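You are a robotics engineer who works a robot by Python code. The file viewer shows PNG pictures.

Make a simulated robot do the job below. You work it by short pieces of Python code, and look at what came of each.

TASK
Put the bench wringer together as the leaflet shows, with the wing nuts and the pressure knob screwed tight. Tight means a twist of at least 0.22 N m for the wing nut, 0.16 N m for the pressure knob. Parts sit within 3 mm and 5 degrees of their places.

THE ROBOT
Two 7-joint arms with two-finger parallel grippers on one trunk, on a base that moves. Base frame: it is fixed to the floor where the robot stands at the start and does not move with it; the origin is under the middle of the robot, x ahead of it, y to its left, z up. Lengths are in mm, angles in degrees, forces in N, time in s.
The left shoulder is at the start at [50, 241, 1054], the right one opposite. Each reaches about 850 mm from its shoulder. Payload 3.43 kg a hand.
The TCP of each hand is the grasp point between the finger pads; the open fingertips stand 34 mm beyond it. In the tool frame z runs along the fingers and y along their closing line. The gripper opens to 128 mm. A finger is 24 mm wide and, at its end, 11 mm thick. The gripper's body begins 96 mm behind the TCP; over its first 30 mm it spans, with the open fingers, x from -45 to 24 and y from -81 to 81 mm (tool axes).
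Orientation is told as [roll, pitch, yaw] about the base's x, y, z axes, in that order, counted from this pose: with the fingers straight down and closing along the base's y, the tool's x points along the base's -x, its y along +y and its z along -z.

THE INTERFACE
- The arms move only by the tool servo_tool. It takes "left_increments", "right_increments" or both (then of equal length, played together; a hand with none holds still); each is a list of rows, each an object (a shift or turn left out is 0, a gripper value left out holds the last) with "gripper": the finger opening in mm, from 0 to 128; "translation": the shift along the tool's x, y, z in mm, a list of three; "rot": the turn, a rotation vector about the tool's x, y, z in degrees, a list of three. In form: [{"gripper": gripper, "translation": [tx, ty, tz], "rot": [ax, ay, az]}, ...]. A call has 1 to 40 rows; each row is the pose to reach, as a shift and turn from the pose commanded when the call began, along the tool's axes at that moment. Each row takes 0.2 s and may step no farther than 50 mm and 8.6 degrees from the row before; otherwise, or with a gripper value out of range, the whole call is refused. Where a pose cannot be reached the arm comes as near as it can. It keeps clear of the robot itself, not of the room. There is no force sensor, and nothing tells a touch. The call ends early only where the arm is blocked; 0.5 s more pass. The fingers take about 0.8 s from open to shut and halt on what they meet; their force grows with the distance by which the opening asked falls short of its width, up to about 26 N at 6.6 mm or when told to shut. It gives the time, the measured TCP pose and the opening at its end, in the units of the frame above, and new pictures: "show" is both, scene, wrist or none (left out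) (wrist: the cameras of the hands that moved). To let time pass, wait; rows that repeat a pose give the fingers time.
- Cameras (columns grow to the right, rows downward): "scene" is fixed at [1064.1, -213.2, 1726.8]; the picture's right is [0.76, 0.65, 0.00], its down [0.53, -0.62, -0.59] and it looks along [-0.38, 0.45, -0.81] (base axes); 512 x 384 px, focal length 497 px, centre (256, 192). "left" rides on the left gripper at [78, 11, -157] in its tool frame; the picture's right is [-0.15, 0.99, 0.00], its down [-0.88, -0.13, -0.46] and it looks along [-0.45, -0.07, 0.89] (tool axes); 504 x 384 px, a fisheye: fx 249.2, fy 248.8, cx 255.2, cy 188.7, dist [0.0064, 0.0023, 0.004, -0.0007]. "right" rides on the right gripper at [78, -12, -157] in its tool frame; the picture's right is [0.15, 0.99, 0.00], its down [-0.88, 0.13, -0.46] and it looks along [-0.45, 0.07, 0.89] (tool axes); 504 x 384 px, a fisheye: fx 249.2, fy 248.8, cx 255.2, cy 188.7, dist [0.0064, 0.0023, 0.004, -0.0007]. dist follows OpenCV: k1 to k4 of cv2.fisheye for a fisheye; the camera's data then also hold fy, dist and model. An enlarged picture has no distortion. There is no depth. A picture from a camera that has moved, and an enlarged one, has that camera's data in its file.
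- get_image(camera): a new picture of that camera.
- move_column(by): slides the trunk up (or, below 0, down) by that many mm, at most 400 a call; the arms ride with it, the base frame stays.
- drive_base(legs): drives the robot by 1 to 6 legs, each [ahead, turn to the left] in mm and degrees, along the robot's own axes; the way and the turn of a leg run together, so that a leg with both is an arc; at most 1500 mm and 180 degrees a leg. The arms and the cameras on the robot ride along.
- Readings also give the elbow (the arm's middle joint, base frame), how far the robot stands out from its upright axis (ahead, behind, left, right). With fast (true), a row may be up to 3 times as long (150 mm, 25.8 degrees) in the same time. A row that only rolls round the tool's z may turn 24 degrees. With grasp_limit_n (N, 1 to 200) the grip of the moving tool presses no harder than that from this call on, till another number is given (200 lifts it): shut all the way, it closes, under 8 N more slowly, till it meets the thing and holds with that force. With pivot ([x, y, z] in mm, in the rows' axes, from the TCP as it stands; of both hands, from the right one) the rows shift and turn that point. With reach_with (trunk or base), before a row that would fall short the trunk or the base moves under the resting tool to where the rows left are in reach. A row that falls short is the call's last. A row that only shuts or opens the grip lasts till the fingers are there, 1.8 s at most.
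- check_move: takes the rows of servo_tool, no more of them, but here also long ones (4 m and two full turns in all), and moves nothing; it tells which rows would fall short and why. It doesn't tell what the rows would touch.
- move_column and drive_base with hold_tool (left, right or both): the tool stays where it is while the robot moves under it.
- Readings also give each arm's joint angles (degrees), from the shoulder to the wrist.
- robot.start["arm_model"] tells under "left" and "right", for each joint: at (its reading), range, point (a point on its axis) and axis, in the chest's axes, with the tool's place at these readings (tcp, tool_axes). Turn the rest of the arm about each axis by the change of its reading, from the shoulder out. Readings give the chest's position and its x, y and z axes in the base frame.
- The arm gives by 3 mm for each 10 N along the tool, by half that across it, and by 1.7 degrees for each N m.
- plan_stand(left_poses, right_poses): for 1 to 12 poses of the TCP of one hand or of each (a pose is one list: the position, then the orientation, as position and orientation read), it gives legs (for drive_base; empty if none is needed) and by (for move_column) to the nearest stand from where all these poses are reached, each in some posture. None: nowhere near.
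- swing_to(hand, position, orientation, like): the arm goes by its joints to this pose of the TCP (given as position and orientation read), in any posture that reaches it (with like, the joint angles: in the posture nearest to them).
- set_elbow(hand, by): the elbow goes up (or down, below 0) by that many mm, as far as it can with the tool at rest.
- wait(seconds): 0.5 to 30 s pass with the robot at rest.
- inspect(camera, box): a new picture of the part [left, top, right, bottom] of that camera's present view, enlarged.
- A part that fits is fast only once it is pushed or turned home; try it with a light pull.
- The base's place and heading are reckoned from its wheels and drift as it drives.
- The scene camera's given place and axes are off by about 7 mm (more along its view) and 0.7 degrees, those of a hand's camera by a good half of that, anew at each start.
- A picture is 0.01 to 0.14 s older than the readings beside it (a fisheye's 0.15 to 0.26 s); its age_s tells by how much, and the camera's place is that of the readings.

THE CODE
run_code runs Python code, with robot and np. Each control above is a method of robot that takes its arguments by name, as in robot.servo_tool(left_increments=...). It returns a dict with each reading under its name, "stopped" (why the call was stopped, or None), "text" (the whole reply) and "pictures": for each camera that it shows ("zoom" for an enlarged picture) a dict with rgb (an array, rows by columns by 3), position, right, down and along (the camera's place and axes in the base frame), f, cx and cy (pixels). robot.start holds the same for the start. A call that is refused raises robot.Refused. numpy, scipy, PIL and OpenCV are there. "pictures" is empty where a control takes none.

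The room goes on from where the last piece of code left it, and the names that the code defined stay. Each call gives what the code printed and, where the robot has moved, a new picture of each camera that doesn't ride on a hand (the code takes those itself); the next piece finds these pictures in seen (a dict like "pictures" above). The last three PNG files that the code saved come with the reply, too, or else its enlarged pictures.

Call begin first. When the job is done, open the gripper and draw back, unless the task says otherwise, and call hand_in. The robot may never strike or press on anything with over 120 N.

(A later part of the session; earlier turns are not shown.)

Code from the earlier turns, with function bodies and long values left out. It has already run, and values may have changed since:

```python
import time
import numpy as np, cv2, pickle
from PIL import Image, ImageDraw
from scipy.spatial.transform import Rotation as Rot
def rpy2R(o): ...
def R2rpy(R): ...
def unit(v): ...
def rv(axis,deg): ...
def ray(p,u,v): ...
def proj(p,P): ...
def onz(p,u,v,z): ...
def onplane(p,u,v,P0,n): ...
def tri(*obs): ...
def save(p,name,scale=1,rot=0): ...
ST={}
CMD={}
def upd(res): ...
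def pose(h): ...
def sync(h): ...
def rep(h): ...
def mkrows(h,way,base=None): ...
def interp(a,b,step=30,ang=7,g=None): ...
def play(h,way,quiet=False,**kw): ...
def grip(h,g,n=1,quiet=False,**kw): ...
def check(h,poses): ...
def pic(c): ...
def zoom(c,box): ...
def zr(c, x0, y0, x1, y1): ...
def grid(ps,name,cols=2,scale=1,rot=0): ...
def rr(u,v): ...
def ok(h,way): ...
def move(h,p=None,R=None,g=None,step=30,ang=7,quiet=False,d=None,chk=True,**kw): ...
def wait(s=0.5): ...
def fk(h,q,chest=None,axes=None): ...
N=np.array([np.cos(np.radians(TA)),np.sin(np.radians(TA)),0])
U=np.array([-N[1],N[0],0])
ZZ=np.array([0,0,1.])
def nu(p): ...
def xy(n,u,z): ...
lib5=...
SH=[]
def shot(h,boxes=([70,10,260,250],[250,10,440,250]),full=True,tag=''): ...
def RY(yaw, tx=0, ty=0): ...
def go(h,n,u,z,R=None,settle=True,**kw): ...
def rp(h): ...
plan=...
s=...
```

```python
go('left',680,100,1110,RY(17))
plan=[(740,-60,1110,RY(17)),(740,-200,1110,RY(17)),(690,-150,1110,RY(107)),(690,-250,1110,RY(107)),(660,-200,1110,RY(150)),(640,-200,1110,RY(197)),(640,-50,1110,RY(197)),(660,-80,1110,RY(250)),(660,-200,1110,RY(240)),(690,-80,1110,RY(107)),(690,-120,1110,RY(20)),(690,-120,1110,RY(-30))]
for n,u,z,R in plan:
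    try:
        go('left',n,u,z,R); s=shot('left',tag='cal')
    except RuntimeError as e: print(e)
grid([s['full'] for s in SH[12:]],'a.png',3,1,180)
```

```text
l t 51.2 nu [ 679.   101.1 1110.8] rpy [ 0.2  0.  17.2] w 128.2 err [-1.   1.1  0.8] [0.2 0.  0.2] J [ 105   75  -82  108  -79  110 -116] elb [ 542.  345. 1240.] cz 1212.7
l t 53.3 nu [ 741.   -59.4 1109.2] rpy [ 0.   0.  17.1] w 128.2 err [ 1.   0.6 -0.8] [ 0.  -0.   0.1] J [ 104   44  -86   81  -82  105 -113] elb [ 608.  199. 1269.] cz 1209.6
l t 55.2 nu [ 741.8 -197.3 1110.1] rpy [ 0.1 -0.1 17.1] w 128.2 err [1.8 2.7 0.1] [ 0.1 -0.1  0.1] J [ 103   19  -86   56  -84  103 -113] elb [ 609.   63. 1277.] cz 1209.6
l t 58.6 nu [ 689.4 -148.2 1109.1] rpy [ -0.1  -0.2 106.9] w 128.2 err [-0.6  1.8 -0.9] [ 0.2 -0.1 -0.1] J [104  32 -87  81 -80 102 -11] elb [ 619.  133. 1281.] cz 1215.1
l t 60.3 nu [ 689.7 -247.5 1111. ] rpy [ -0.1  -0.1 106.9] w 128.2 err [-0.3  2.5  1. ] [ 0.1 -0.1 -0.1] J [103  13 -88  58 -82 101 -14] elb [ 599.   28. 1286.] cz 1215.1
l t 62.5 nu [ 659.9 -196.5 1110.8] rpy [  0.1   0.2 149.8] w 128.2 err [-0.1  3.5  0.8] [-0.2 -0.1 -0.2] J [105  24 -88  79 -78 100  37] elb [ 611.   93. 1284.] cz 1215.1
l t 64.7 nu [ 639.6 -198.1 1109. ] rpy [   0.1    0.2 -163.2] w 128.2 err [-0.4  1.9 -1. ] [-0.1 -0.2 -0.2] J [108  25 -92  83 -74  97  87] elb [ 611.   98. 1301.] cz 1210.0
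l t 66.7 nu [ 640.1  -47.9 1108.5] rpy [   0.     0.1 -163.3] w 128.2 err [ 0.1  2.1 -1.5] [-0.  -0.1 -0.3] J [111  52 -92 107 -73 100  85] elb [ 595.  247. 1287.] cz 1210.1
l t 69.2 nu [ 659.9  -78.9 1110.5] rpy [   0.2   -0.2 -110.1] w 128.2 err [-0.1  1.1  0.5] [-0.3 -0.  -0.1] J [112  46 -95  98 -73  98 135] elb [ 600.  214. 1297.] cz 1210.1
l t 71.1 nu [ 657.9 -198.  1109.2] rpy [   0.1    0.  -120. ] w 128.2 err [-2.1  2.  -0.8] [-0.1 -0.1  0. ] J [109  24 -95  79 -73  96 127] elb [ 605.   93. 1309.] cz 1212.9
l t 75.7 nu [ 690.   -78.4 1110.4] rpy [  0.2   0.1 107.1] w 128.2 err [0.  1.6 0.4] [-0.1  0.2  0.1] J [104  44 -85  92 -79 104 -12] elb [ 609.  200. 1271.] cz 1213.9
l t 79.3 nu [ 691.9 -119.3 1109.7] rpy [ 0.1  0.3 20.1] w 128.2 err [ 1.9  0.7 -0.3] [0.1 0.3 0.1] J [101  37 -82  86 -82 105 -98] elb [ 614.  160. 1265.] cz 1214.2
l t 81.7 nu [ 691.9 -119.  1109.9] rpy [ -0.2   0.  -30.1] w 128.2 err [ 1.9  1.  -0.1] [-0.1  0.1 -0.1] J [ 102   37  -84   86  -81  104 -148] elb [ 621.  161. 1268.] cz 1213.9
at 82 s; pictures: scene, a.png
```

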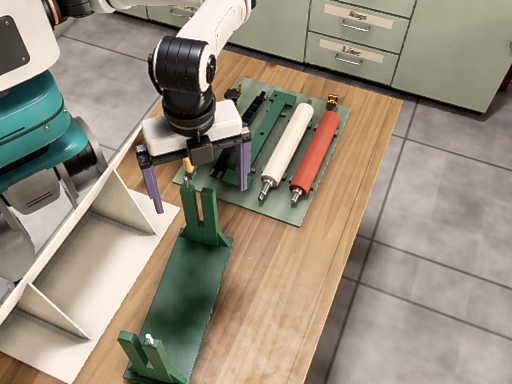

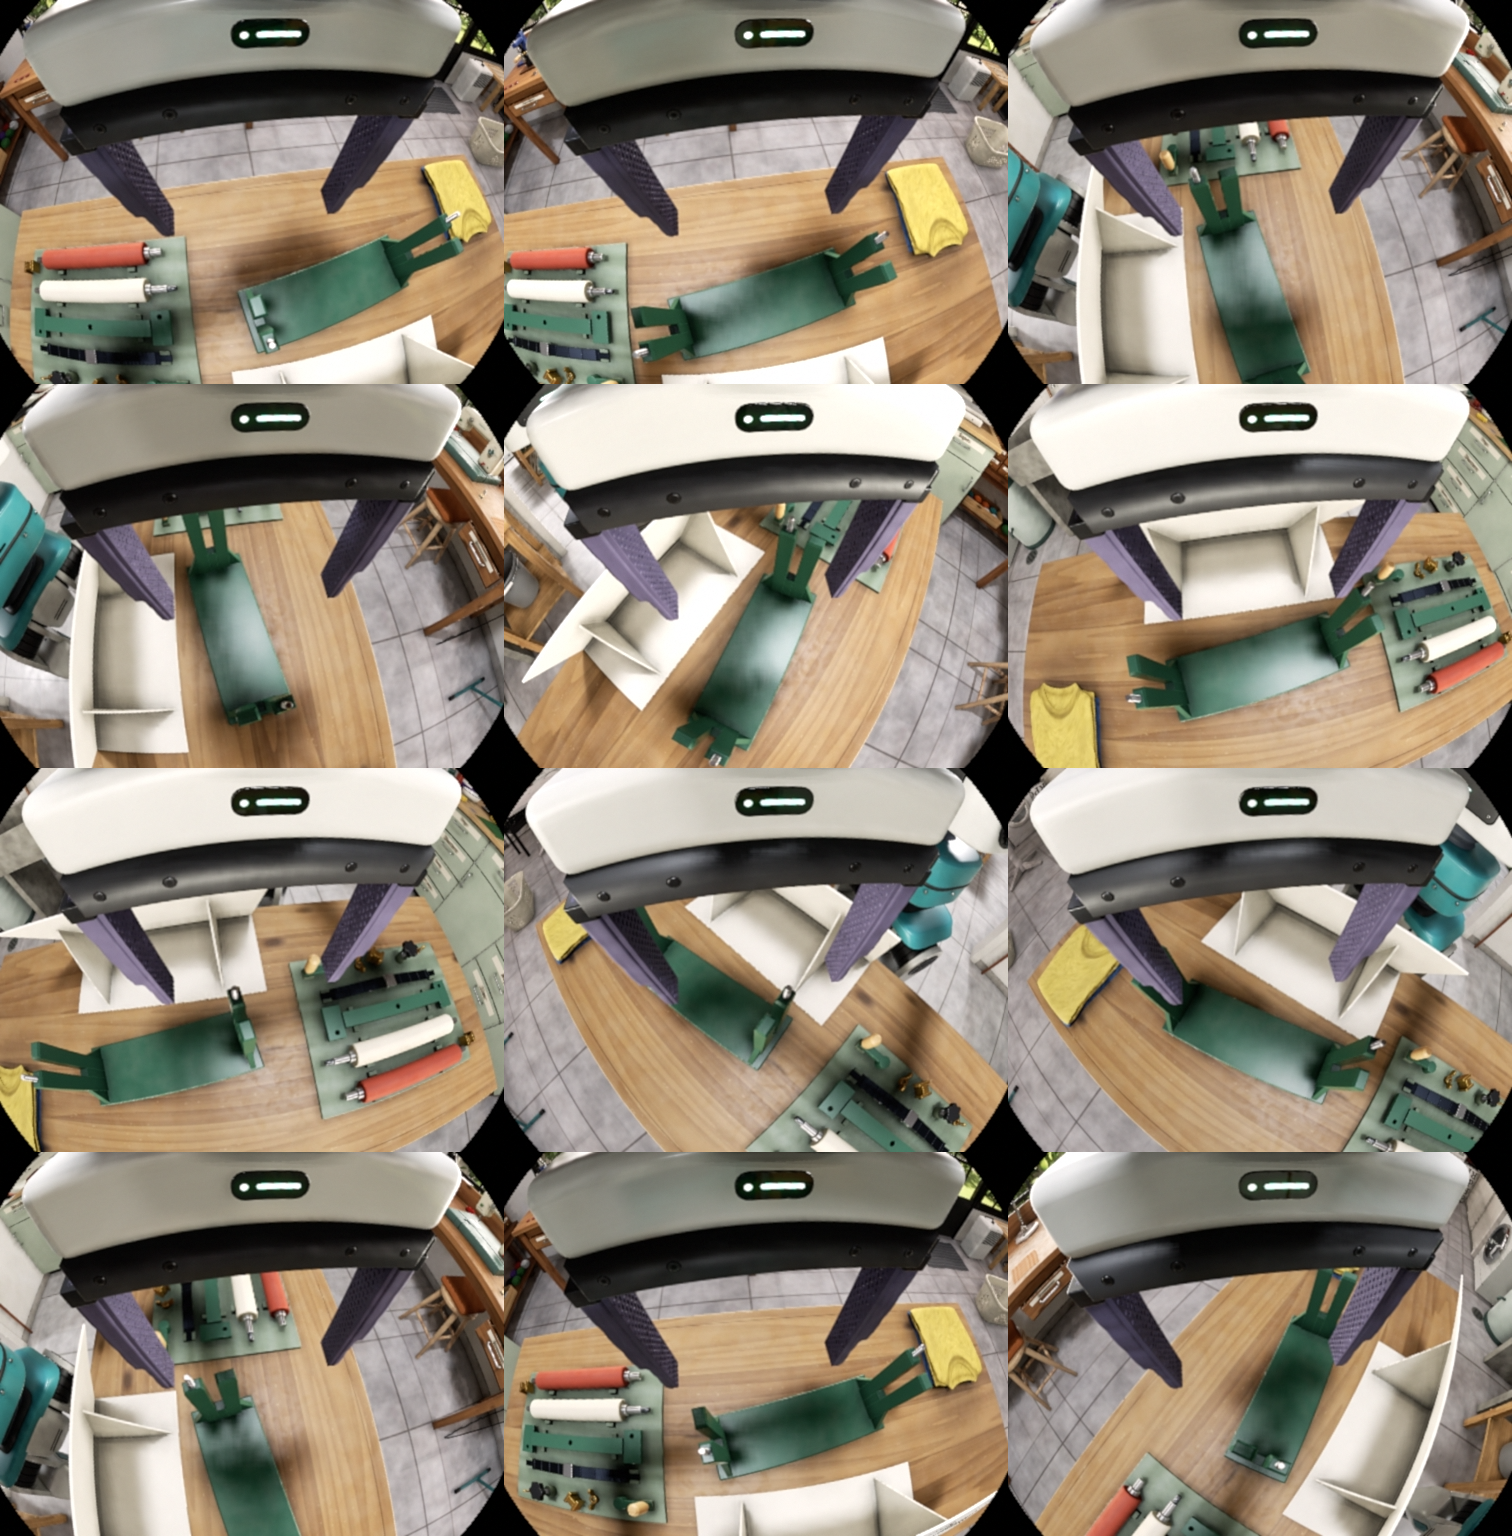

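```python
lib6=r'''
def camRT(p): return np.array([p['right'],p['down'],p['along']]).T, np.array(p['position'],float)
def setcam(p,Rc,t):
    q=dict(p); q['right'],q['down'],q['along']=Rc[:,0],Rc[:,1],Rc[:,2]; q['position']=np.array(t,float); return q
def orthon(M): return Rot.from_matrix(M).as_matrix()
def planeimg(p,O,ax,ay,W,H,res,interp=cv2.INTER_CUBIC):
    # pixel (i,j) -> O+ax*i*res+ay*j*res
    Rc,t=camRT(p); K=np.array([[p['f'],0,p['cx']],[0,p.get('fy',p['f']),p['cy']],[0,0,1]])
    Hm=K@Rc.T@np.stack([ax*res,ay*res,O-t],1)
    im=cv2.warpPerspective(p['rgb'].astype('uint8'),Hm,(W,H),flags=interp|cv2.WARP_INVERSE_MAP)
    m=cv2.warpPerspective(np.full(p['rgb'].shape[:2],255,'uint8'),Hm,(W,H),flags=cv2.INTER_NEAREST|cv2.WARP_INVERSE_MAP)
    ii,jj=np.meshgrid(np.arange(W),np.arange(H)); m[(Hm[2,0]*ii+Hm[2,1]*jj+Hm[2,2])<=0]=0
    im[m==0]=0
    return im,m>0
def mosaic(pics,O,ax,ay,W,H,res):
    out=np.zeros((H,W,3),'uint8'); M=np.zeros((H,W),bool)
    for p in pics:
        im,m=planeimg(p,O,ax,ay,W,H,res); m=cv2.erode(m.astype('uint8'),np.ones((7,7)))>0
        out[m&~M]=im[m&~M]; M|=m
    return out,M
'''
open('lib6.py','w').write(lib6); exec(lib6)
HE0={}
Rs=[];ts=[]
for s in SH:
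    Rc,t=camRT(s['full']); p,R=s['read']; Rs.append(R.T@Rc); ts.append(R.T@(t-p))
HE0['left']=(Rot.from_matrix(Rs).mean().as_matrix(),np.mean(ts,0)); print(HE0['left'],np.std(ts,0))
print(SH[0]['pics'][0]['f'],SH[0]['pics'][0]['cx'],SH[0]['pics'][0]['cy'])
ZT=797
O=xy(930,500,ZT)
ims=[mosaic(SH[i]['pics'],O,-U,-N,1100,600,1.0)[0] for i in (0,5,12,17)]
grid(ims,'a.png',2,0.9)
```

```text
(array([[-0.15, -0.88, -0.45],
       [ 0.99, -0.13, -0.07],
       [-0.  , -0.46,  0.89]]), array([  77.77,   11.86, -156.61])) [0.96 0.6  0.92]
349.3 452.4 395.4
at 82 s; pictures: a.png
```

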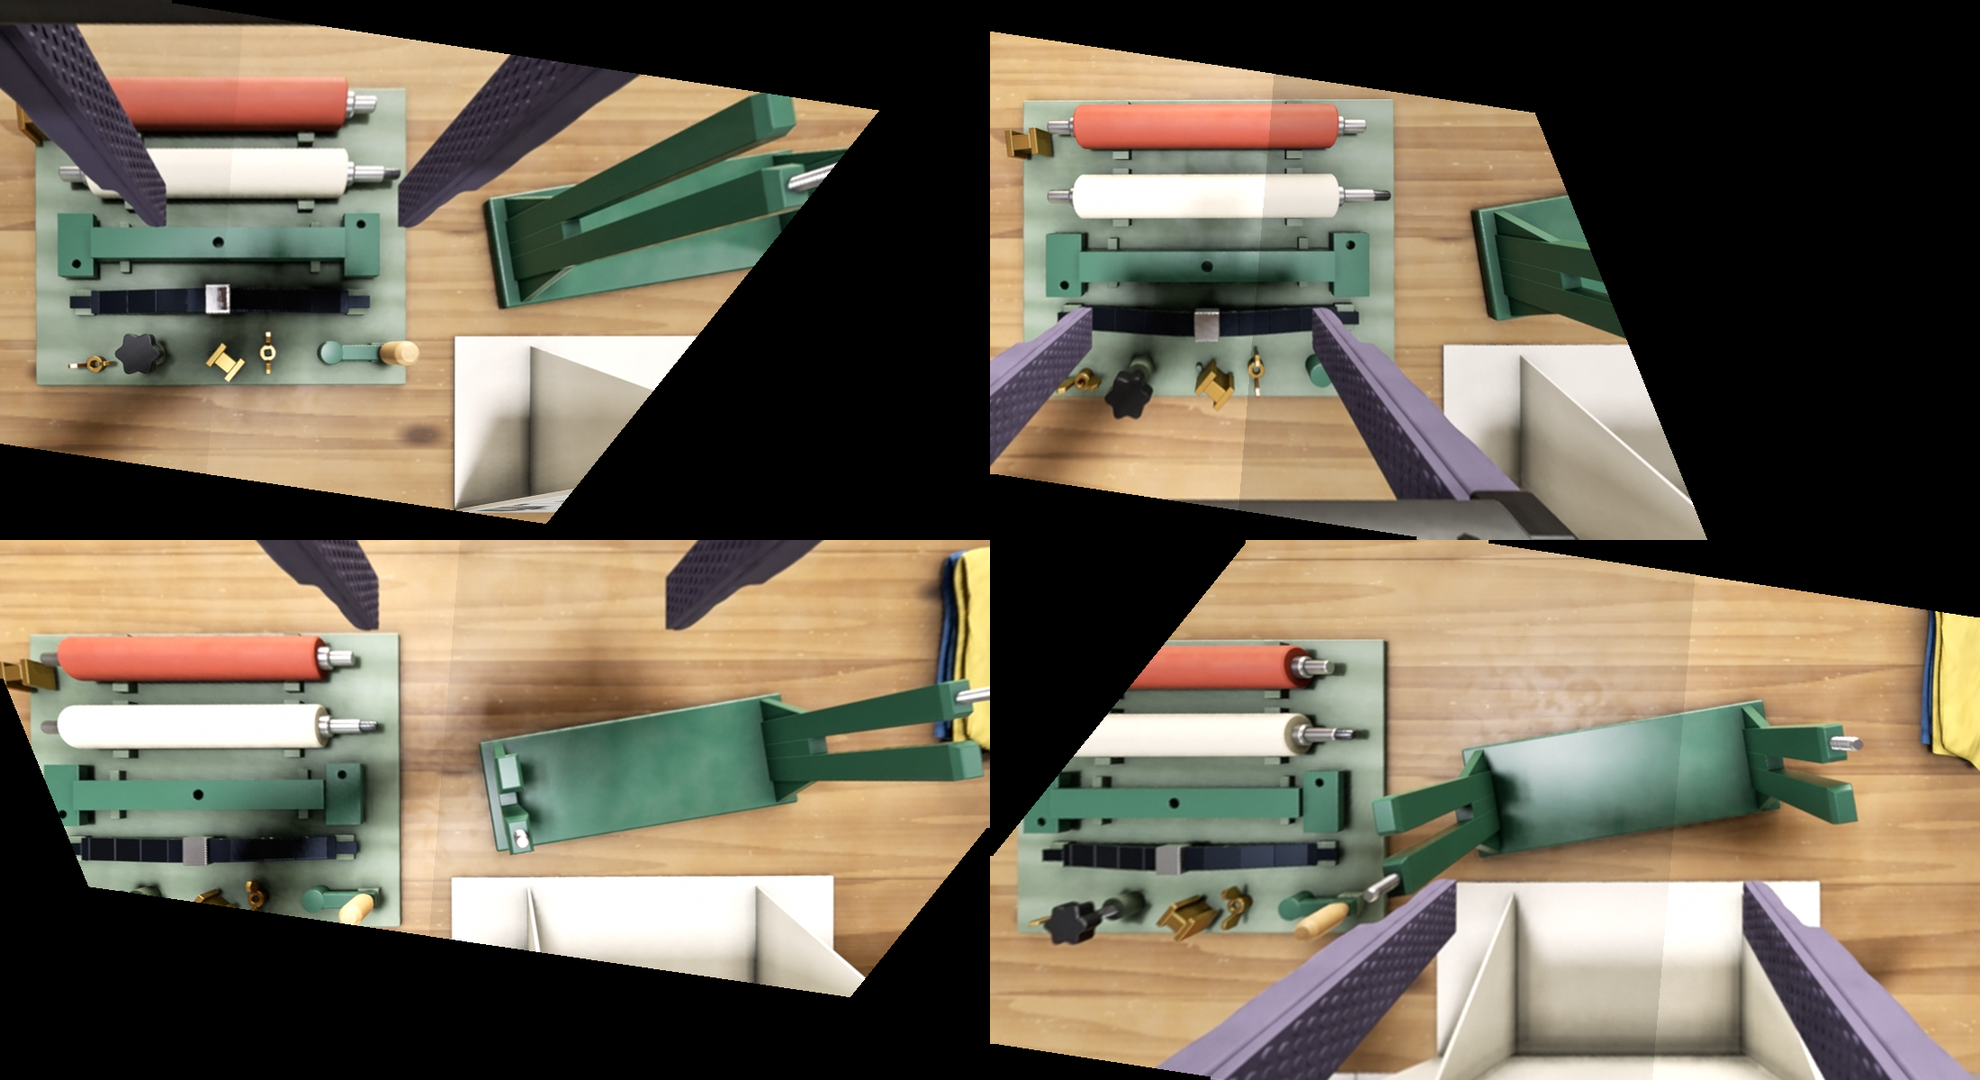

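```python
print([p['position'] for p in [SH[0]['full']]+SH[0]['pics']])
lib7=r'''
from scipy.optimize import least_squares
RES=0.7; MN,MU=930,520; MW,MH=int(1280/RES),int(600/RES)
def bandwood(im,M):
    hsv=cv2.cvtColor(cv2.GaussianBlur(im,(0,0),1.0),cv2.COLOR_RGB2HSV)
    m=M&(hsv[...,0]>=8)&(hsv[...,0]<=19)&(hsv[...,1]>45)&(hsv[...,1]<185)&(hsv[...,2]>50)
    m=cv2.morphologyEx(m.astype('uint8'),cv2.MORPH_CLOSE,np.ones((5,5)))
    m=cv2.erode(m,np.ones((9,9)))
    g=np.log(im.astype('float32')@np.array([.2,.4,.4],'float32')+5); mf=m.astype('float32')
    def G(s): return cv2.GaussianBlur(g*mf,(0,0),s)/(cv2.GaussianBlur(mf,(0,0),s)+1e-6)
    return ((G(1.2)-G(4.5))*mf).astype('float32'),m
def orth(pics,Rc,t,zt):
    im,M=mosaic([setcam(p,Rc,t) for p in pics],xy(MN,MU,zt),-U,-N,MW,MH,RES)
    return bandwood(im,M)
def pix2w(i,j,zt): return xy(MN-j*RES,MU-i*RES,zt)
def ncc(A,B,mB,i,j,hw,sr,thr=0.55):
    if j-hw-sr<0 or i-hw-sr<0 or j+hw+sr>=MH or i+hw+sr>=MW: return None
    r=cv2.matchTemplate(B[j-hw-sr:j+hw+sr+1,i-hw-sr:i+hw+sr+1],A[j-hw:j+hw+1,i-hw:i+hw+1],cv2.TM_CCOEFF_NORMED)
    b,a=np.unravel_index(r.argmax(),r.shape)
    if r[b,a]<thr or min(a,b)==0 or max(a,b)==2*sr: return None
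    g=np.array([r[b,a+1]-r[b,a-1],r[b+1,a]-r[b-1,a]])/2
    hxy=(r[b+1,a+1]+r[b-1,a-1]-r[b+1,a-1]-r[b-1,a+1])/4
    Hs=-np.array([[r[b,a+1]+r[b,a-1]-2*r[b,a],hxy],[hxy,r[b+1,a]+r[b-1,a]-2*r[b,a]]],float)
    ev,V=np.linalg.eigh(Hs)
    if ev[0]<0.004: return None
    d=np.linalg.solve(Hs,g)
    if np.abs(d).max()>1.2: return None
    Wt=(V*np.sqrt(ev))@V.T/np.sqrt(1.05-r[b,a])
    return i+a-sr+d[0], j+b-sr+d[1], Wt, r[b,a]
def matchall(cams,piclists,zt,sr,hw=28,stepg=40):
    Os=[orth(pl,Rc,t,zt) for pl,(Rc,t) in zip(piclists,cams)]
    cov=[cv2.blur(m.astype('float32'),(2*hw+1,2*hw+1)) for _,m in Os]
    obs=[]
    for j in range(hw+sr+1,MH-hw-sr-1,stepg):
        for i in range(hw+sr+1,MW-hw-sr-1,stepg):
            P=pix2w(i,j,zt)
            ks=[k for k in range(len(cams)) if cov[k][j,i]>0.9]
            ks.sort(key=lambda k:np.linalg.norm(cams[k][1]-P)*(300/piclists[k][0]['f']))
            for ia,a in enumerate(ks[:3]):
                for b in ks[ia+1:]:
                    m=ncc(Os[a][0],Os[b][0],None,i,j,hw,sr)
                    if m is None: continue
                    Q=pix2w(m[0],m[1],zt)
                    obs.append((a,b,cams[a][0].T@unit(P-cams[a][1]),cams[b][0].T@unit(Q-cams[b][1]),m[2]))
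    return obs
'''
open('lib7.py','w').write(lib7); exec(lib7)
def priorpose(s):
    Rh,th=HE0[s['h']]; Rc,t=camRT(s['full']); R2=orthon(Rc)@Rh.T; p2=t-R2@th
    p,R=s['read']
    return (p+p2)/2, Rot.from_matrix([R,R2]).mean().as_matrix()
CAL=SH[:24]
off=np.mean([priorpose(s)[0]-s['cmd'][0] for s in CAL],0); roff=Rot.from_matrix([priorpose(s)[1]@s['cmd'][1].T for s in CAL]).mean()
print('cmd offset',nu(off),roff.as_rotvec(degrees=True))
PRI=[priorpose(s) for s in CAL]
def unpack(x):
    Rh=HE0['left'][0]@Rot.from_rotvec(x[3:6],degrees=True).as_matrix(); th=HE0['left'][1]+x[:3]
    d=x[7:].reshape(-1,6); tools=[(p+e[:3],Rot.from_rotvec(e[3:],degrees=True).as_matrix()@R) for (p,R),e in zip(PRI,d)]
    return (Rh,th),tools,[(R@Rh,p+R@th) for p,R in tools],x[6]
def resid(x,A,B,DA,DB,WW):
    he,tools,cams,zt=unpack(x); Rs=np.array([c[0] for c in cams]); ts=np.array([c[1] for c in cams])
    def hit(I,D):
        d=np.einsum('nij,nj->ni',Rs[I],D); return ts[I]+d*((zt-ts[I,2])/d[:,2])[:,None]
    e=hit(A,DA)-hit(B,DB); e=np.stack([e@-U,e@-N],1)
    r=np.einsum('nij,nj->ni',WW,e)*3
    d=x[7:].reshape(-1,6)
    return np.concatenate([r.ravel(),(d[:,:3]/0.5).ravel(),(d[:,3:]/0.12).ravel(),x[:3]/5,x[3:6]/0.6])
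x=np.zeros(7+6*len(CAL)); x[6]=806
for sr in (22,8,5):
    t0=time.time(); he,tools,cams,zt=unpack(x)
    obs=matchall(cams,[s['pics'] for s in CAL],zt,sr)
    args=[np.array([o[k] for o in obs]) for k in range(5)]
    sol=least_squares(resid,x,args=args,loss='soft_l1',f_scale=1.0,max_nfev=25); x=sol.x
    r=sol.fun[:2*len(obs)]
    print(len(obs),np.median(np.abs(r)),np.percentile(np.abs(r),90),x[:7],x[7:].reshape(-1,6).std(0),time.time()-t0)
print(np.bincount(np.concatenate(args[:2])))
```

```text
[array([ 456.6,  361.4, 1175.6]), array([ 456.6,  361.4, 1175.6]), array([ 456.6,  361.4, 1175.6])]
cmd offset [ 0.27  1.41 -0.18] [ 0.01 -0.03  0.02]
5456 0.14068081162249912 0.4110638270740838 [  1.5    2.26  -0.25   0.21  -0.13  -0.08 800.66] [0.56 0.43 0.4  0.04 0.05 0.05] 54.60324048995972
5874 0.12400789162337494 0.3387195095734095 [  1.51   2.22  -0.21   0.21  -0.12  -0.09 800.49] [0.53 0.43 0.41 0.05 0.05 0.05] 48.384459495544434
5888 0.12791343831802734 0.3471902700173043 [  1.52   2.22  -0.13   0.21  -0.13  -0.1  800.56] [0.51 0.43 0.4  0.05 0.05 0.05] 44.20910716056824
[386 272 547 441 465 364 505 215 495 378 640 272 405 556 342 565 779 966 761 611 723 302 416 370]
at 82 s; pictures: none, as the robot has not moved
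```

```python
he,tools,cams,ZT=unpack(x); HE={'left':he}; XL=x.copy()
E=np.array([np.r_[nu(t[0]-s['cmd'][0]),nu(Rot.from_matrix(t[1]@s['cmd'][1].T).as_rotvec(degrees=True))] for t,s in zip(tools,CAL)])
print(E.mean(0),E.std(0)); print(E)
for s,c,t in zip(CAL,cams,tools):
    s['cam']=c; s['tool']=t; s['cp']=[setcam(p,*c) for p in s['pics']]; s['cf']=setcam(s['full'],*c)
# build wood map
num=np.zeros((MH,MW),'float32'); den=np.zeros((MH,MW),'float32')
for s in CAL:
    b,m=orth(s['pics'],*s['cam'],ZT)
    ii,jj=np.meshgrid(np.arange(MW),np.arange(MH)); c=nu(s['cam'][1])
    d2=(MN-jj*RES-c[0])**2+(MU-ii*RES-c[1])**2+(c[2]-ZT)**2
    w=(m*(1e5/d2)**3).astype('float32'); num+=b*w; den+=w
MAP=num/(den+1e-9); MAPM=(den>0).astype('uint8')
Image.fromarray(np.clip(128+MAP*3000,0,255).astype('uint8')).save('a.png')
E2=np.array([nu(fk('left',s['q'],s['chest'],s['axes'])[0]-s['tool'][0]) for s in CAL]); print(E2.mean(0),E2.std(0))
```

```text
[ 0.25  1.42 -0.17  0.01 -0.05  0.02] [0.71 0.68 0.61 0.13 0.15 0.13]
[[ 0.33  1.64 -0.65  0.16 -0.02  0.1 ]
 [ 0.63  1.43 -1.47  0.15 -0.01  0.07]
 [ 0.45  0.93  0.42 -0.07 -0.07  0.13]
 [ 0.25  0.9   0.46 -0.06  0.09  0.09]
 [ 0.47  0.91 -0.11  0.01 -0.1   0.03]
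 [ 0.27  0.88  0.08  0.07  0.01 -0.03]
 [-0.41  0.86 -0.58 -0.06  0.06  0.04]
 [-0.13  0.99 -0.31  0.08 -0.16  0.1 ]
 [ 0.11  1.45  0.07 -0.08 -0.11  0.23]
 [ 0.61  1.26  0.58  0.1   0.22 -0.13]
 [ 0.9   0.8   0.76 -0.17 -0.37  0.15]
 [ 0.08  0.95  0.39 -0.    0.16  0.19]
 [ 0.99  0.71 -0.92  0.15 -0.05  0.08]
 [ 1.2   3.43 -0.51  0.17 -0.05  0.08]
 [ 0.22  1.35 -0.58  0.21 -0.2  -0.01]
 [ 0.33  2.84  0.16  0.18 -0.23 -0.09]
 [-0.42  2.55  1.08 -0.17 -0.03 -0.03]
 [ 0.29  2.09 -0.02 -0.1  -0.29 -0.2 ]
 [-0.17  1.63 -0.92 -0.05 -0.25 -0.28]
 [ 0.19  0.86 -0.08 -0.28 -0.1  -0.1 ]
 [-2.54  1.21 -1.17 -0.01 -0.07 -0.14]
 [ 0.89  1.63 -0.01 -0.04  0.12  0.11]
 [ 0.82  1.15 -0.5   0.17  0.14  0.14]
 [ 0.63  1.54 -0.23 -0.14  0.11 -0.06]]
[-0.29  0.11 -0.07] [0.54 0.48 0.67]
at 82 s; pictures: a.png
```

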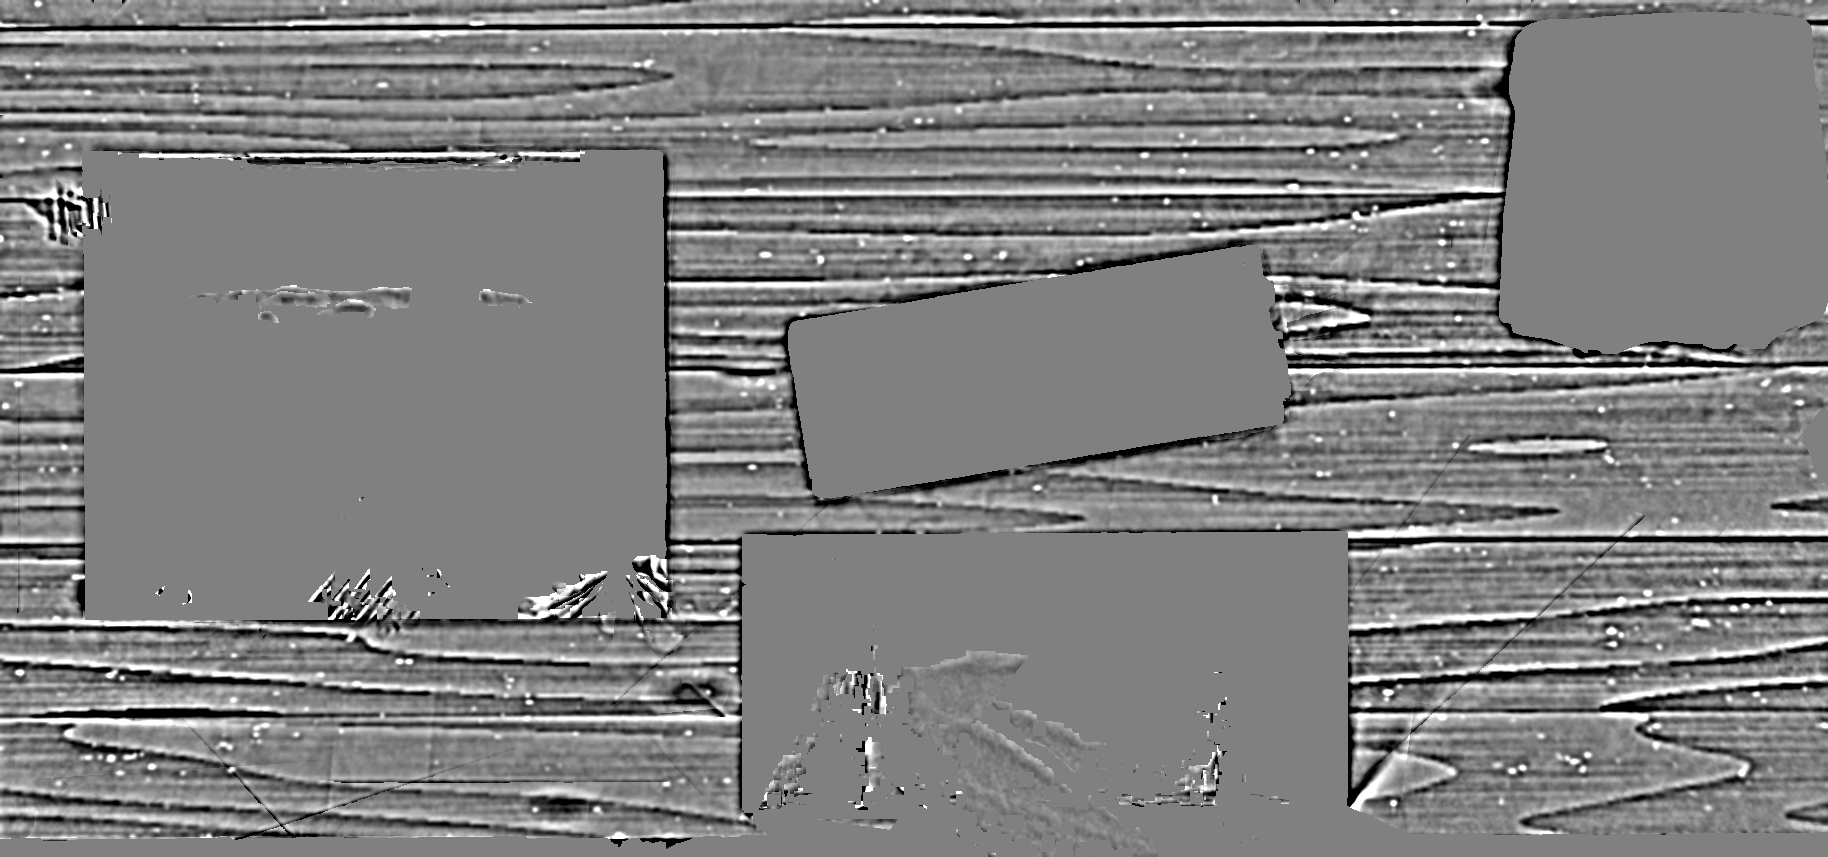

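```python
def blank(n0,n1,u0,u1):
    MAPM[int((MN-n1)/RES):int((MN-n0)/RES),max(0,int((MU-u1)/RES)):int((MU-u0)/RES)]=0
blank(492,828,48,465); blank(755,800,440,505); blank(335,560,-428,5); MAP*=MAPM
lib8=r'''
COVM=cv2.blur(MAPM.astype('float32'),(57,57))
def locate(pics,Rc,t,srs=(12,4),verbose=True,sp=3.0,sa=0.5):
    R_,t_=Rc.copy(),t.copy()
    for sr in srs:
        b,m=orth(pics,R_,t_,ZT); hw=28; cov=cv2.blur((m&MAPM).astype('float32'),(57,57)); ob=[]
        for j in range(hw+sr+1,MH-hw-sr-1,24):
            for i in range(hw+sr+1,MW-hw-sr-1,24):
                if cov[j,i]<0.9: continue
                r=ncc(MAP,b,None,i,j,hw,sr,0.5)
                if r is not None: ob.append((pix2w(i,j,ZT),R_.T@unit(pix2w(r[0],r[1],ZT)-t_),r[2]))
        if len(ob)<8:
            print('locate: too few matches',len(ob)); return Rc,t,None
        P,D,Wt=[np.array([o[k] for o in ob]) for k in range(3)]
        def f(x):
            R=Rot.from_rotvec(x[3:],degrees=True).as_matrix()@Rc; tt=t+x[:3]; d=D@R.T
            e=tt+d*((ZT-tt[2])/d[:,2])[:,None]-P; e=np.stack([e@-U,e@-N],1)
            return np.r_[(np.einsum('nij,nj->ni',Wt,e)*6).ravel(),x[:3]/sp,x[3:]/sa]
        x0=np.r_[t_-t,Rot.from_matrix(R_@Rc.T).as_rotvec(degrees=True)]
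        sol=least_squares(f,x0,loss='soft_l1'); x=sol.x
        R_=Rot.from_rotvec(x[3:],degrees=True).as_matrix()@Rc; t_=t+x[:3]
    med=np.median(np.abs(sol.fun[:-6])); sd=np.sqrt(np.diag(np.linalg.inv(sol.jac.T@sol.jac)))*max(med*1.5,0.2)*2
    if verbose: print('  located n=%d res=%.2f shift'%(len(ob),med),nu(x[:3]),nu(x[3:]),'sd',sd[:3].max().round(2),sd[3:].max().round(3))
    return R_,t_,len(ob)
CAMP={}; TOOL={}; FULL={}
W2R=[np.eye(3),np.zeros(3)]   # map frame from reading frame: P = A p + b
def look(h,boxes=([60,5,260,250],[250,5,450,250]),verbose=True,srs=(8,4)):
    s=shot(h,boxes,full=True); p,R=priorpose(s); p=W2R[0]@p+W2R[1]; R=W2R[0]@R
    Rh,th=HE[h]; Rc,t,n=locate(s['pics'],R@Rh,p+R@th,srs=srs,verbose=verbose,sp=1.0,sa=0.15)
    Rt=Rc@Rh.T; pt=t-Rt@th
    s['cam']=(Rc,t); s['tool']=(pt,Rt); s['cp']=[setcam(q,Rc,t) for q in s['pics']]; s['cf']=setcam(s['full'],Rc,t)
    CAMP[h]=(Rc,t); TOOL[h]=(pt,Rt); FULL[h]=s['cf']
    if verbose: print('  TOOL',h,nu(pt),R2rpy(Rt),'minus cmd',nu(pt-CMD[h][0]),nu(Rot.from_matrix(Rt@CMD[h][1].T).as_rotvec(degrees=True)))
    return s
def zat(c,P,mm=60,minpx=60):
    f=FULL[c]; uv=proj(f,P)[0]; d=np.linalg.norm(np.array(P)-f['position']); a=max(minpx,mm/d*f['f'])/2
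    Wd,Hd=f['rgb'].shape[1],f['rgb'].shape[0]; b=a*(0.75 if c=='scene' else 1)
    u=np.clip(uv[0],a,Wd-a); v=np.clip(uv[1],b,Hd-b)
    return setcam(zoom(c,[u-a,v-b,u+a,v+b]),*CAMP[c])
def view(p,O,ax,ay,w,h,res=0.1,tick=5,lab=None,org=(0,0),gain=1.0):
    # rectified view of the plane through O (centre); ax to the right, ay up
    W,H=int(w/res),int(h/res); O0=O-ax*w/2+ay*h/2
    im,_=mosaic(p if isinstance(p,list) else [p],O0,ax,-ay,W,H,res)
    if gain!=1: im=(255*(im/255.)**(1/gain)).astype('uint8')
    I=Image.fromarray(im); d=ImageDraw.Draw(I,'RGBA')
    for k in np.arange(np.ceil((org[0]-w/2)/tick)*tick,org[0]+w/2,tick):
        x=(k-org[0]+w/2)/res; d.line([(x,0),(x,H)],fill=(0,255,255,110 if k==0 else 45)); d.text((x+2,2),'%g'%k,fill=(255,255,0))
    for k in np.arange(np.ceil((org[1]-h/2)/tick)*tick,org[1]+h/2,tick):
        y=(h/2-(k-org[1]))/res; d.line([(0,y),(W,y)],fill=(0,255,255,110 if k==0 else 45)); d.text((2,y+1),'%g'%k,fill=(255,255,0))
    if lab: d.text((40,16),lab,fill=(255,255,255))
    return np.array(I)
def topv(p,n,u,z,w=60,h=60,res=0.1,tick=5,**k): # right = -u, up = n ; labels: x=-u, y=n
    return view(p,xy(n,u,z),-U,N,w,h,res,tick,org=(-u,n),**k)
'''
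open('lib8.py','w').write(lib8); exec(lib8)
CMD['left']=(CMD['left'][0]+xy(0.25,1.42,-0.17),CMD['left'][1])
go('left',690,120,1110,RY(17)); go('left',620,330,1050,RY(60))
FULL['scene']=pic('scene')
tiles=[zoom('scene',b) for b in ([200,200,380,384],[250,90,420,240],[110,40,270,200],[130,180,300,330])]
Rc,t=camRT(FULL['scene']); Rc,t,n=locate(tiles,orthon(Rc),t,srs=(30,10,4),sp=10,sa=1)
CAMP['scene']=(Rc,t); FULL['scene']=setcam(FULL['scene'],Rc,t); print(t)
```

```text
l t 84.3 nu [ 689.7  120.2 1110.7] rpy [-0.1  0.1 16.9] w 128.2 err [-0.3  0.2  0.7] [-0.1  0.1 -0.1] J [ 105   77  -82  105  -80  111 -120] elb [ 531.  354. 1236.] cz 1211.0
l t 86.8 nu [ 620.6  329.2 1050.6] rpy [ 0.   0.2 59.8] w 128.2 err [ 0.6 -0.8  0.6] [-0.1  0.1 -0.2] J [  92  115  -77  113  -85  104 -111] elb [ 350.  443. 1216.] cz 1213.2
  located n=442 res=0.21 shift [-4.41 -3.05  9.34] [ 0.31 -0.52 -0.37] sd 0.08 0.004
[1060.77 -217.4  1736.14]
at 87 s; pictures: scene, 216_zoom.png, 217_zoom.png, 218_zoom.png
```

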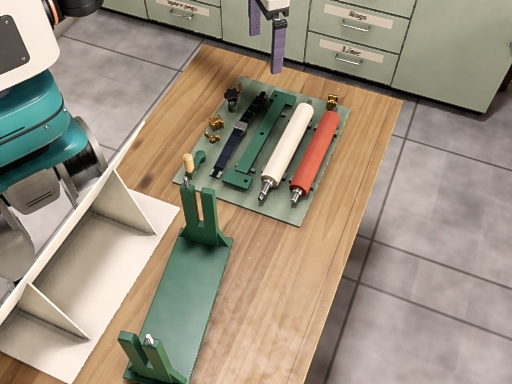

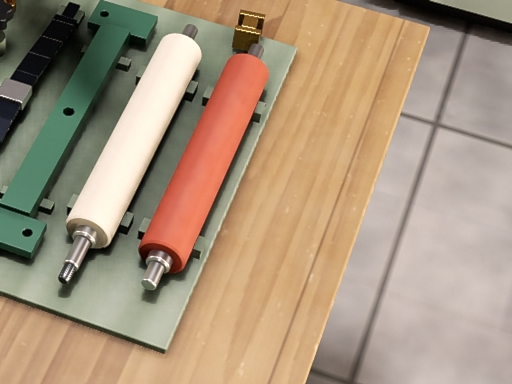

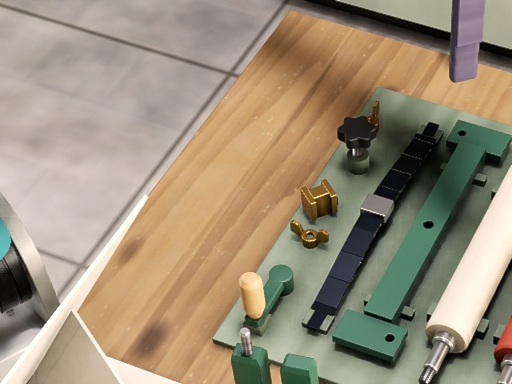

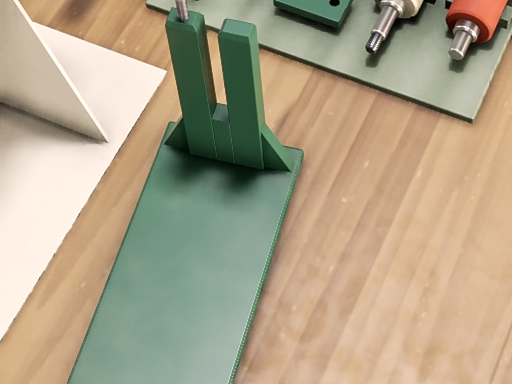

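```python
FR={'c':xy(669.6,-206.9,0),'yaw':26.1}
def FB(): y=np.radians(FR['yaw']); return np.array([np.cos(y),np.sin(y),0])
def FA(): y=np.radians(FR['yaw']); return np.array([np.sin(y),-np.cos(y),0])
def fp(a,b,z): return FR['c']+a*FA()+b*FB()+z*ZZ
def ab(P): P=np.array(P,float); return np.array([(P-FR['c'])@FA(),(P-FR['c'])@FB(),P[2]])
def ftop(p,a,b,z,w=50,h=80,res=0.1,**k): return view(p,fp(a,b,z),FA(),FB(),w,h,res,org=(a,b),**k)
def gof(h,a,b,z,R=None,**kw): return go(h,*nu(fp(a,b,z)),R,**kw)
FZ={}
FZ['sL']=zat('scene',fp(-145,0,1000),130); FZ['sR']=zat('scene',fp(145,0,1000),130)
FZ['sLs']=zat('scene',fp(-145,0,890),130); FZ['sRs']=zat('scene',fp(145,0,890),130)
go('left',690,120,1110,RY(90))
gof('left',-223,11,1110,RY(116)); s=look('left'); FZ['L1']=zat('left',fp(-145,0,1000),100)
gof('left',-20,0,1110,RY(116)); s=look('left'); FZ['L2']=zat('left',fp(-145,0,1000),100); FZ['L2s']=zat('left',fp(-145,0,890),100)
gof('left',67,11,1110,RY(116)); s=look('left'); FZ['R1']=zat('left',fp(145,0,1000),100)
gof('left',20,0,1110,RY(206)); s=look('left'); FZ['R2']=zat('left',fp(145,0,1000),100); FZ['R2s']=zat('left',fp(145,0,890),100)
grid([ftop(FZ[k],-145,0,998,lab=k) for k in('L1','L2','sL')],'a.png',3)
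grid([ftop(FZ[k],145,0,998,lab=k) for k in('R1','R2','sR')],'b.png',3)
```

```text
l t 89.3 nu [ 690.3  119.8 1112.4] rpy [ 0.1  0.  89.8] w 128.2 err [ 0.3 -0.2  2.4] [ 0.   0.1 -0.2] J [ 90  76 -65 106 -83 114 -47] elb [ 538.  346. 1221.] cz 1212.8
l t 91.0 nu [ 643.5   16.3 1109.1] rpy [  0.   -0.1 116.2] w 128.2 err [-1.7  1.2 -0.9] [0.1 0.  0.2] J [100  62 -75 111 -77 110   0] elb [ 582.  290. 1240.] cz 1208.5
  located n=260 res=0.32 shift [ 0.3  -0.38 -0.13] [ 0.   -0.04 -0.02] sd 0.12 0.013
  TOOL left [ 643.75   15.97 1109.3 ] [  0.02  -0.08 116.17] minus cmd [-1.44  0.94 -0.7 ] [0.07 0.03 0.17]
l t 93.4 nu [ 664.8 -188.  1108.4] rpy [  0.   -0.1 116.2] w 128.2 err [-1.6 -0.8 -1.6] [0.1 0.  0.2] J [103  26 -86  79 -80 102   3] elb [ 613.  102. 1280.] cz 1212.4
  located n=274 res=0.21 shift [0.   0.57 0.41] [-0.02 -0.04 -0.  ] sd 0.07 0.008
  TOOL left [ 665.39 -186.44 1109.72] [ -0.    -0.1  116.17] minus cmd [-1.05  0.71 -0.28] [0.1  0.01 0.17]
l t 95.0 nu [ 689.1 -270.4 1111.6] rpy [  0.   -0.1 116.1] w 128.2 err [-2.   0.9  1.6] [0.1 0.  0.1] J [103   7 -87  51 -82 102  -8] elb [ 585.    3. 1284.] cz 1212.4
  located n=413 res=0.21 shift [ 0.01  0.52 -1.13] [ 0.08 -0.    0.06] sd 0.05 0.006
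  TOOL left [ 689.66 -269.84 1110.48] [ -0.03  -0.13 116.17] minus cmd [-1.4   1.48  0.48] [ 0.13 -0.01  0.17]
l t 98.5 nu [ 671.8 -226.6 1111.1] rpy [   0.2    0.2 -154. ] w 128.2 err [-1.   0.   1.1] [-0.2 -0.2 -0. ] J [107  18 -92  69 -76  99  89] elb [ 605.   62. 1295.] cz 1209.2
  located n=647 res=0.23 shift [0.42 0.3  0.22] [ 0.05  0.01 -0.03] sd 0.03 0.004
  TOOL left [ 672.54 -225.66 1110.96] [   0.15    0.17 -154.05] minus cmd [-0.22  0.99  0.96] [-0.12 -0.2  -0.05]
at 98 s; pictures: scene, a.png, b.png
```

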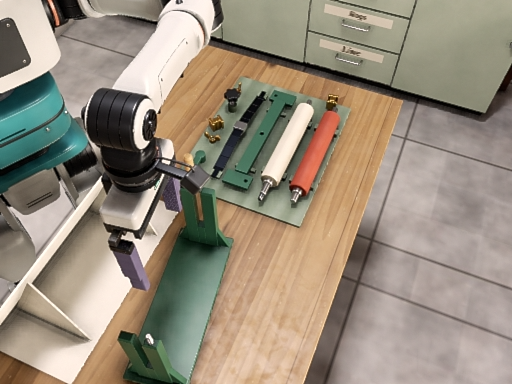

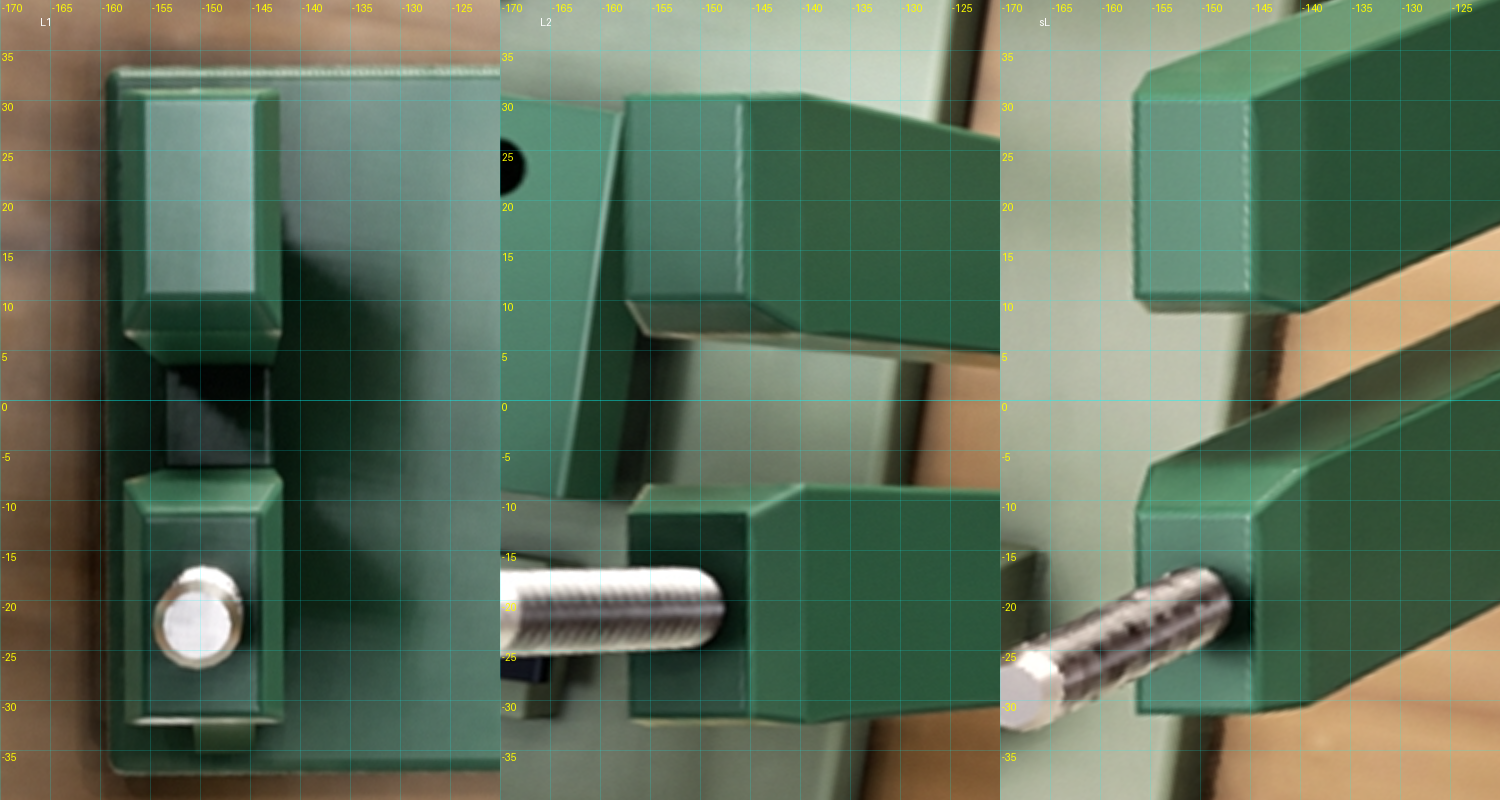

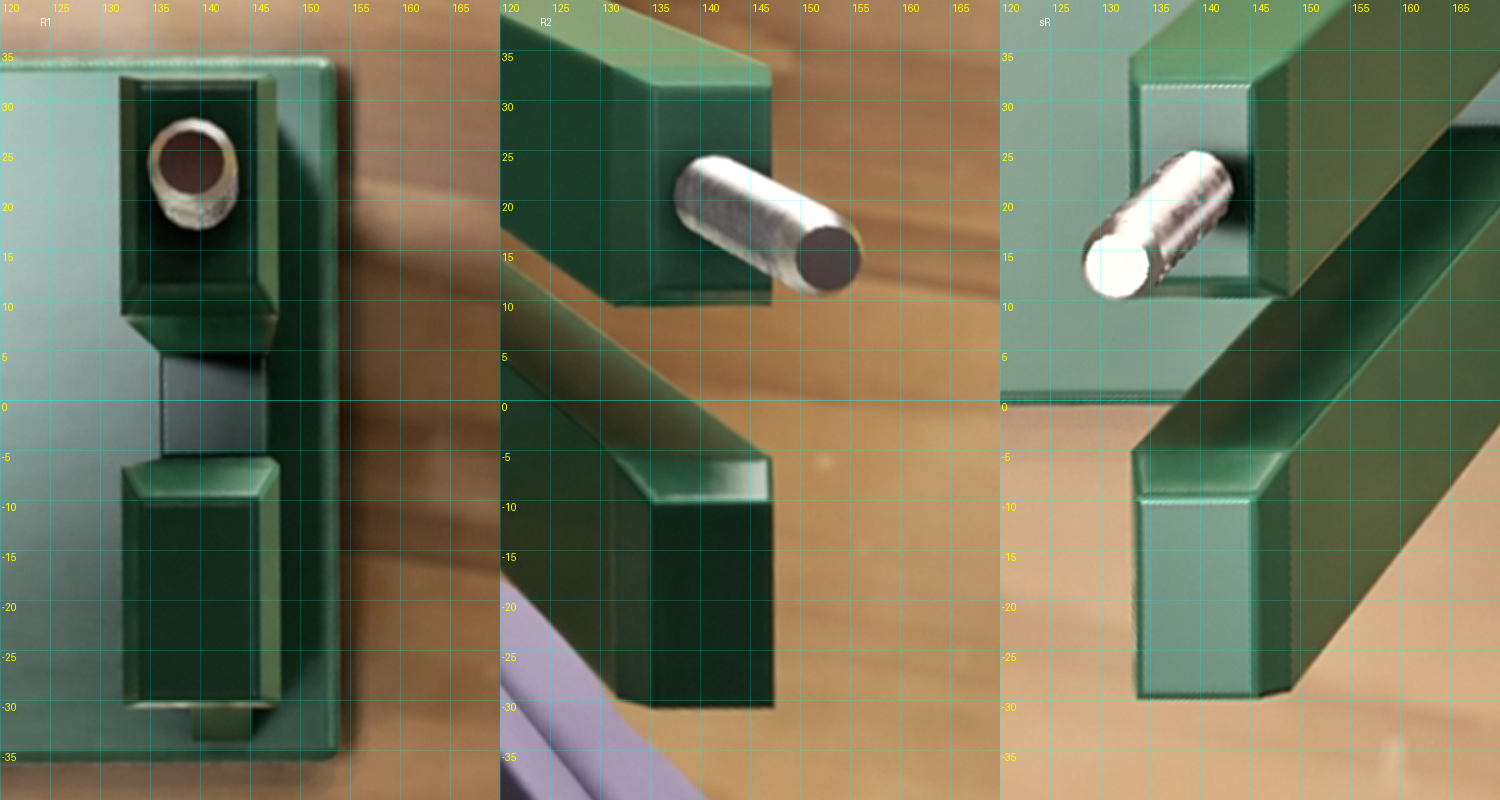

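```python
FR['c']=fp(-5.05,0.25,0); FR['yaw']+=0.30; print(nu(FR['c']),FR)
def fside(p,a,b,z,w=80,h=60,res=0.1,**k): return view(p,fp(a,b,z),FB(),ZZ,w,h,res,org=(b,z),**k)   # plane a=const
def ffront(p,a,b,z,w=80,h=60,res=0.1,**k): return view(p,fp(a,b,z),FA(),ZZ,w,h,res,org=(a,z),**k)  # plane b=const
grid([fside(FZ['L2s'],-137,0,890,w=70,h=70,res=0.14,lab='L2s'),fside(FZ['sLs'],-137,0,890,w=70,h=70,res=0.14,lab='sLs'),fside(FZ['R2s'],137,0,890,w=70,h=70,res=0.14,lab='R2s'),
      fside(FZ['L2'],-145,0,1005,w=70,h=70,res=0.14,lab='L2'),fside(FZ['sL'],-145,0,1005,w=70,h=70,res=0.14,lab='sL'),fside(FZ['R2'],145,0,1005,w=70,h=70,res=0.14,lab='R2')],'a.png',3)
go('left',690,120,1110,RY(107))
go('left',740,190,1000,RY(107)); s=look('left'); FZ['rr1']=zat('left',xy(750,100,838),150)
go('left',740,470,1000,RY(107)); s=look('left'); FZ['rl1']=zat('left',xy(750,400,838),150)
FZ['rrs']=zat('scene',xy(750,100,838),200)
grid([topv(FZ['rr1'],755,100,838,110,140,0.16,lab='rr1'),topv(FZ['rrs'],755,100,838,110,140,0.16,lab='scene'),topv(FZ['rl1'],755,410,838,110,140,0.16,lab='rl1')],'b.png',3)
```

```text
[ 669.05 -201.87    0.  ] {'c': array([698.84,   2.56,   0.  ]), 'yaw': 26.400000000000002}
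l t 102.4 nu [ 689.3  120.8 1110.5] rpy [  0.    0.  106.9] w 128.2 err [-0.7  0.8  0.5] [-0.   0.  -0.1] J [104  77 -82 106 -80 110 -30] elb [ 532.  354. 1240.] cz 1213.4
l t 104.4 nu [ 739.5  191.  1001.4] rpy [  0.    0.  106.9] w 128.2 err [-0.5  1.   1.4] [-0.   0.  -0.1] J [ 92  84 -88  98 -89  94 -48] elb [ 504.  378. 1216.] cz 1213.4
  located n=285 res=0.25 shift [-0.19 -0.52 -0.18] [0.   0.07 0.04] sd 0.04 0.005
  TOOL left [ 739.99  190.63 1001.83] [  0.01  -0.05 106.91] minus cmd [-0.01  0.63  1.83] [ 0.05  0.01 -0.09]
l t 107.3 nu [ 741.1  469.1 1001.6] rpy [ -0.1  -0.1 107. ] w 128.2 err [ 1.1 -0.9  1.6] [ 0.1 -0.1 -0. ] J [ 88  97 -82  61 -93  95 -97] elb [ 450.  414. 1210.] cz 1206.9
  located n=154 res=0.22 shift [0.01 0.17 0.31] [-0.08  0.03 -0.06] sd 0.07 0.008
  TOOL left [ 741.19  469.1  1001.14] [ -0.01  -0.04 106.91] minus cmd [ 1.19 -0.9   1.14] [ 0.04 -0.01 -0.09]
at 107 s; pictures: scene, a.png
```

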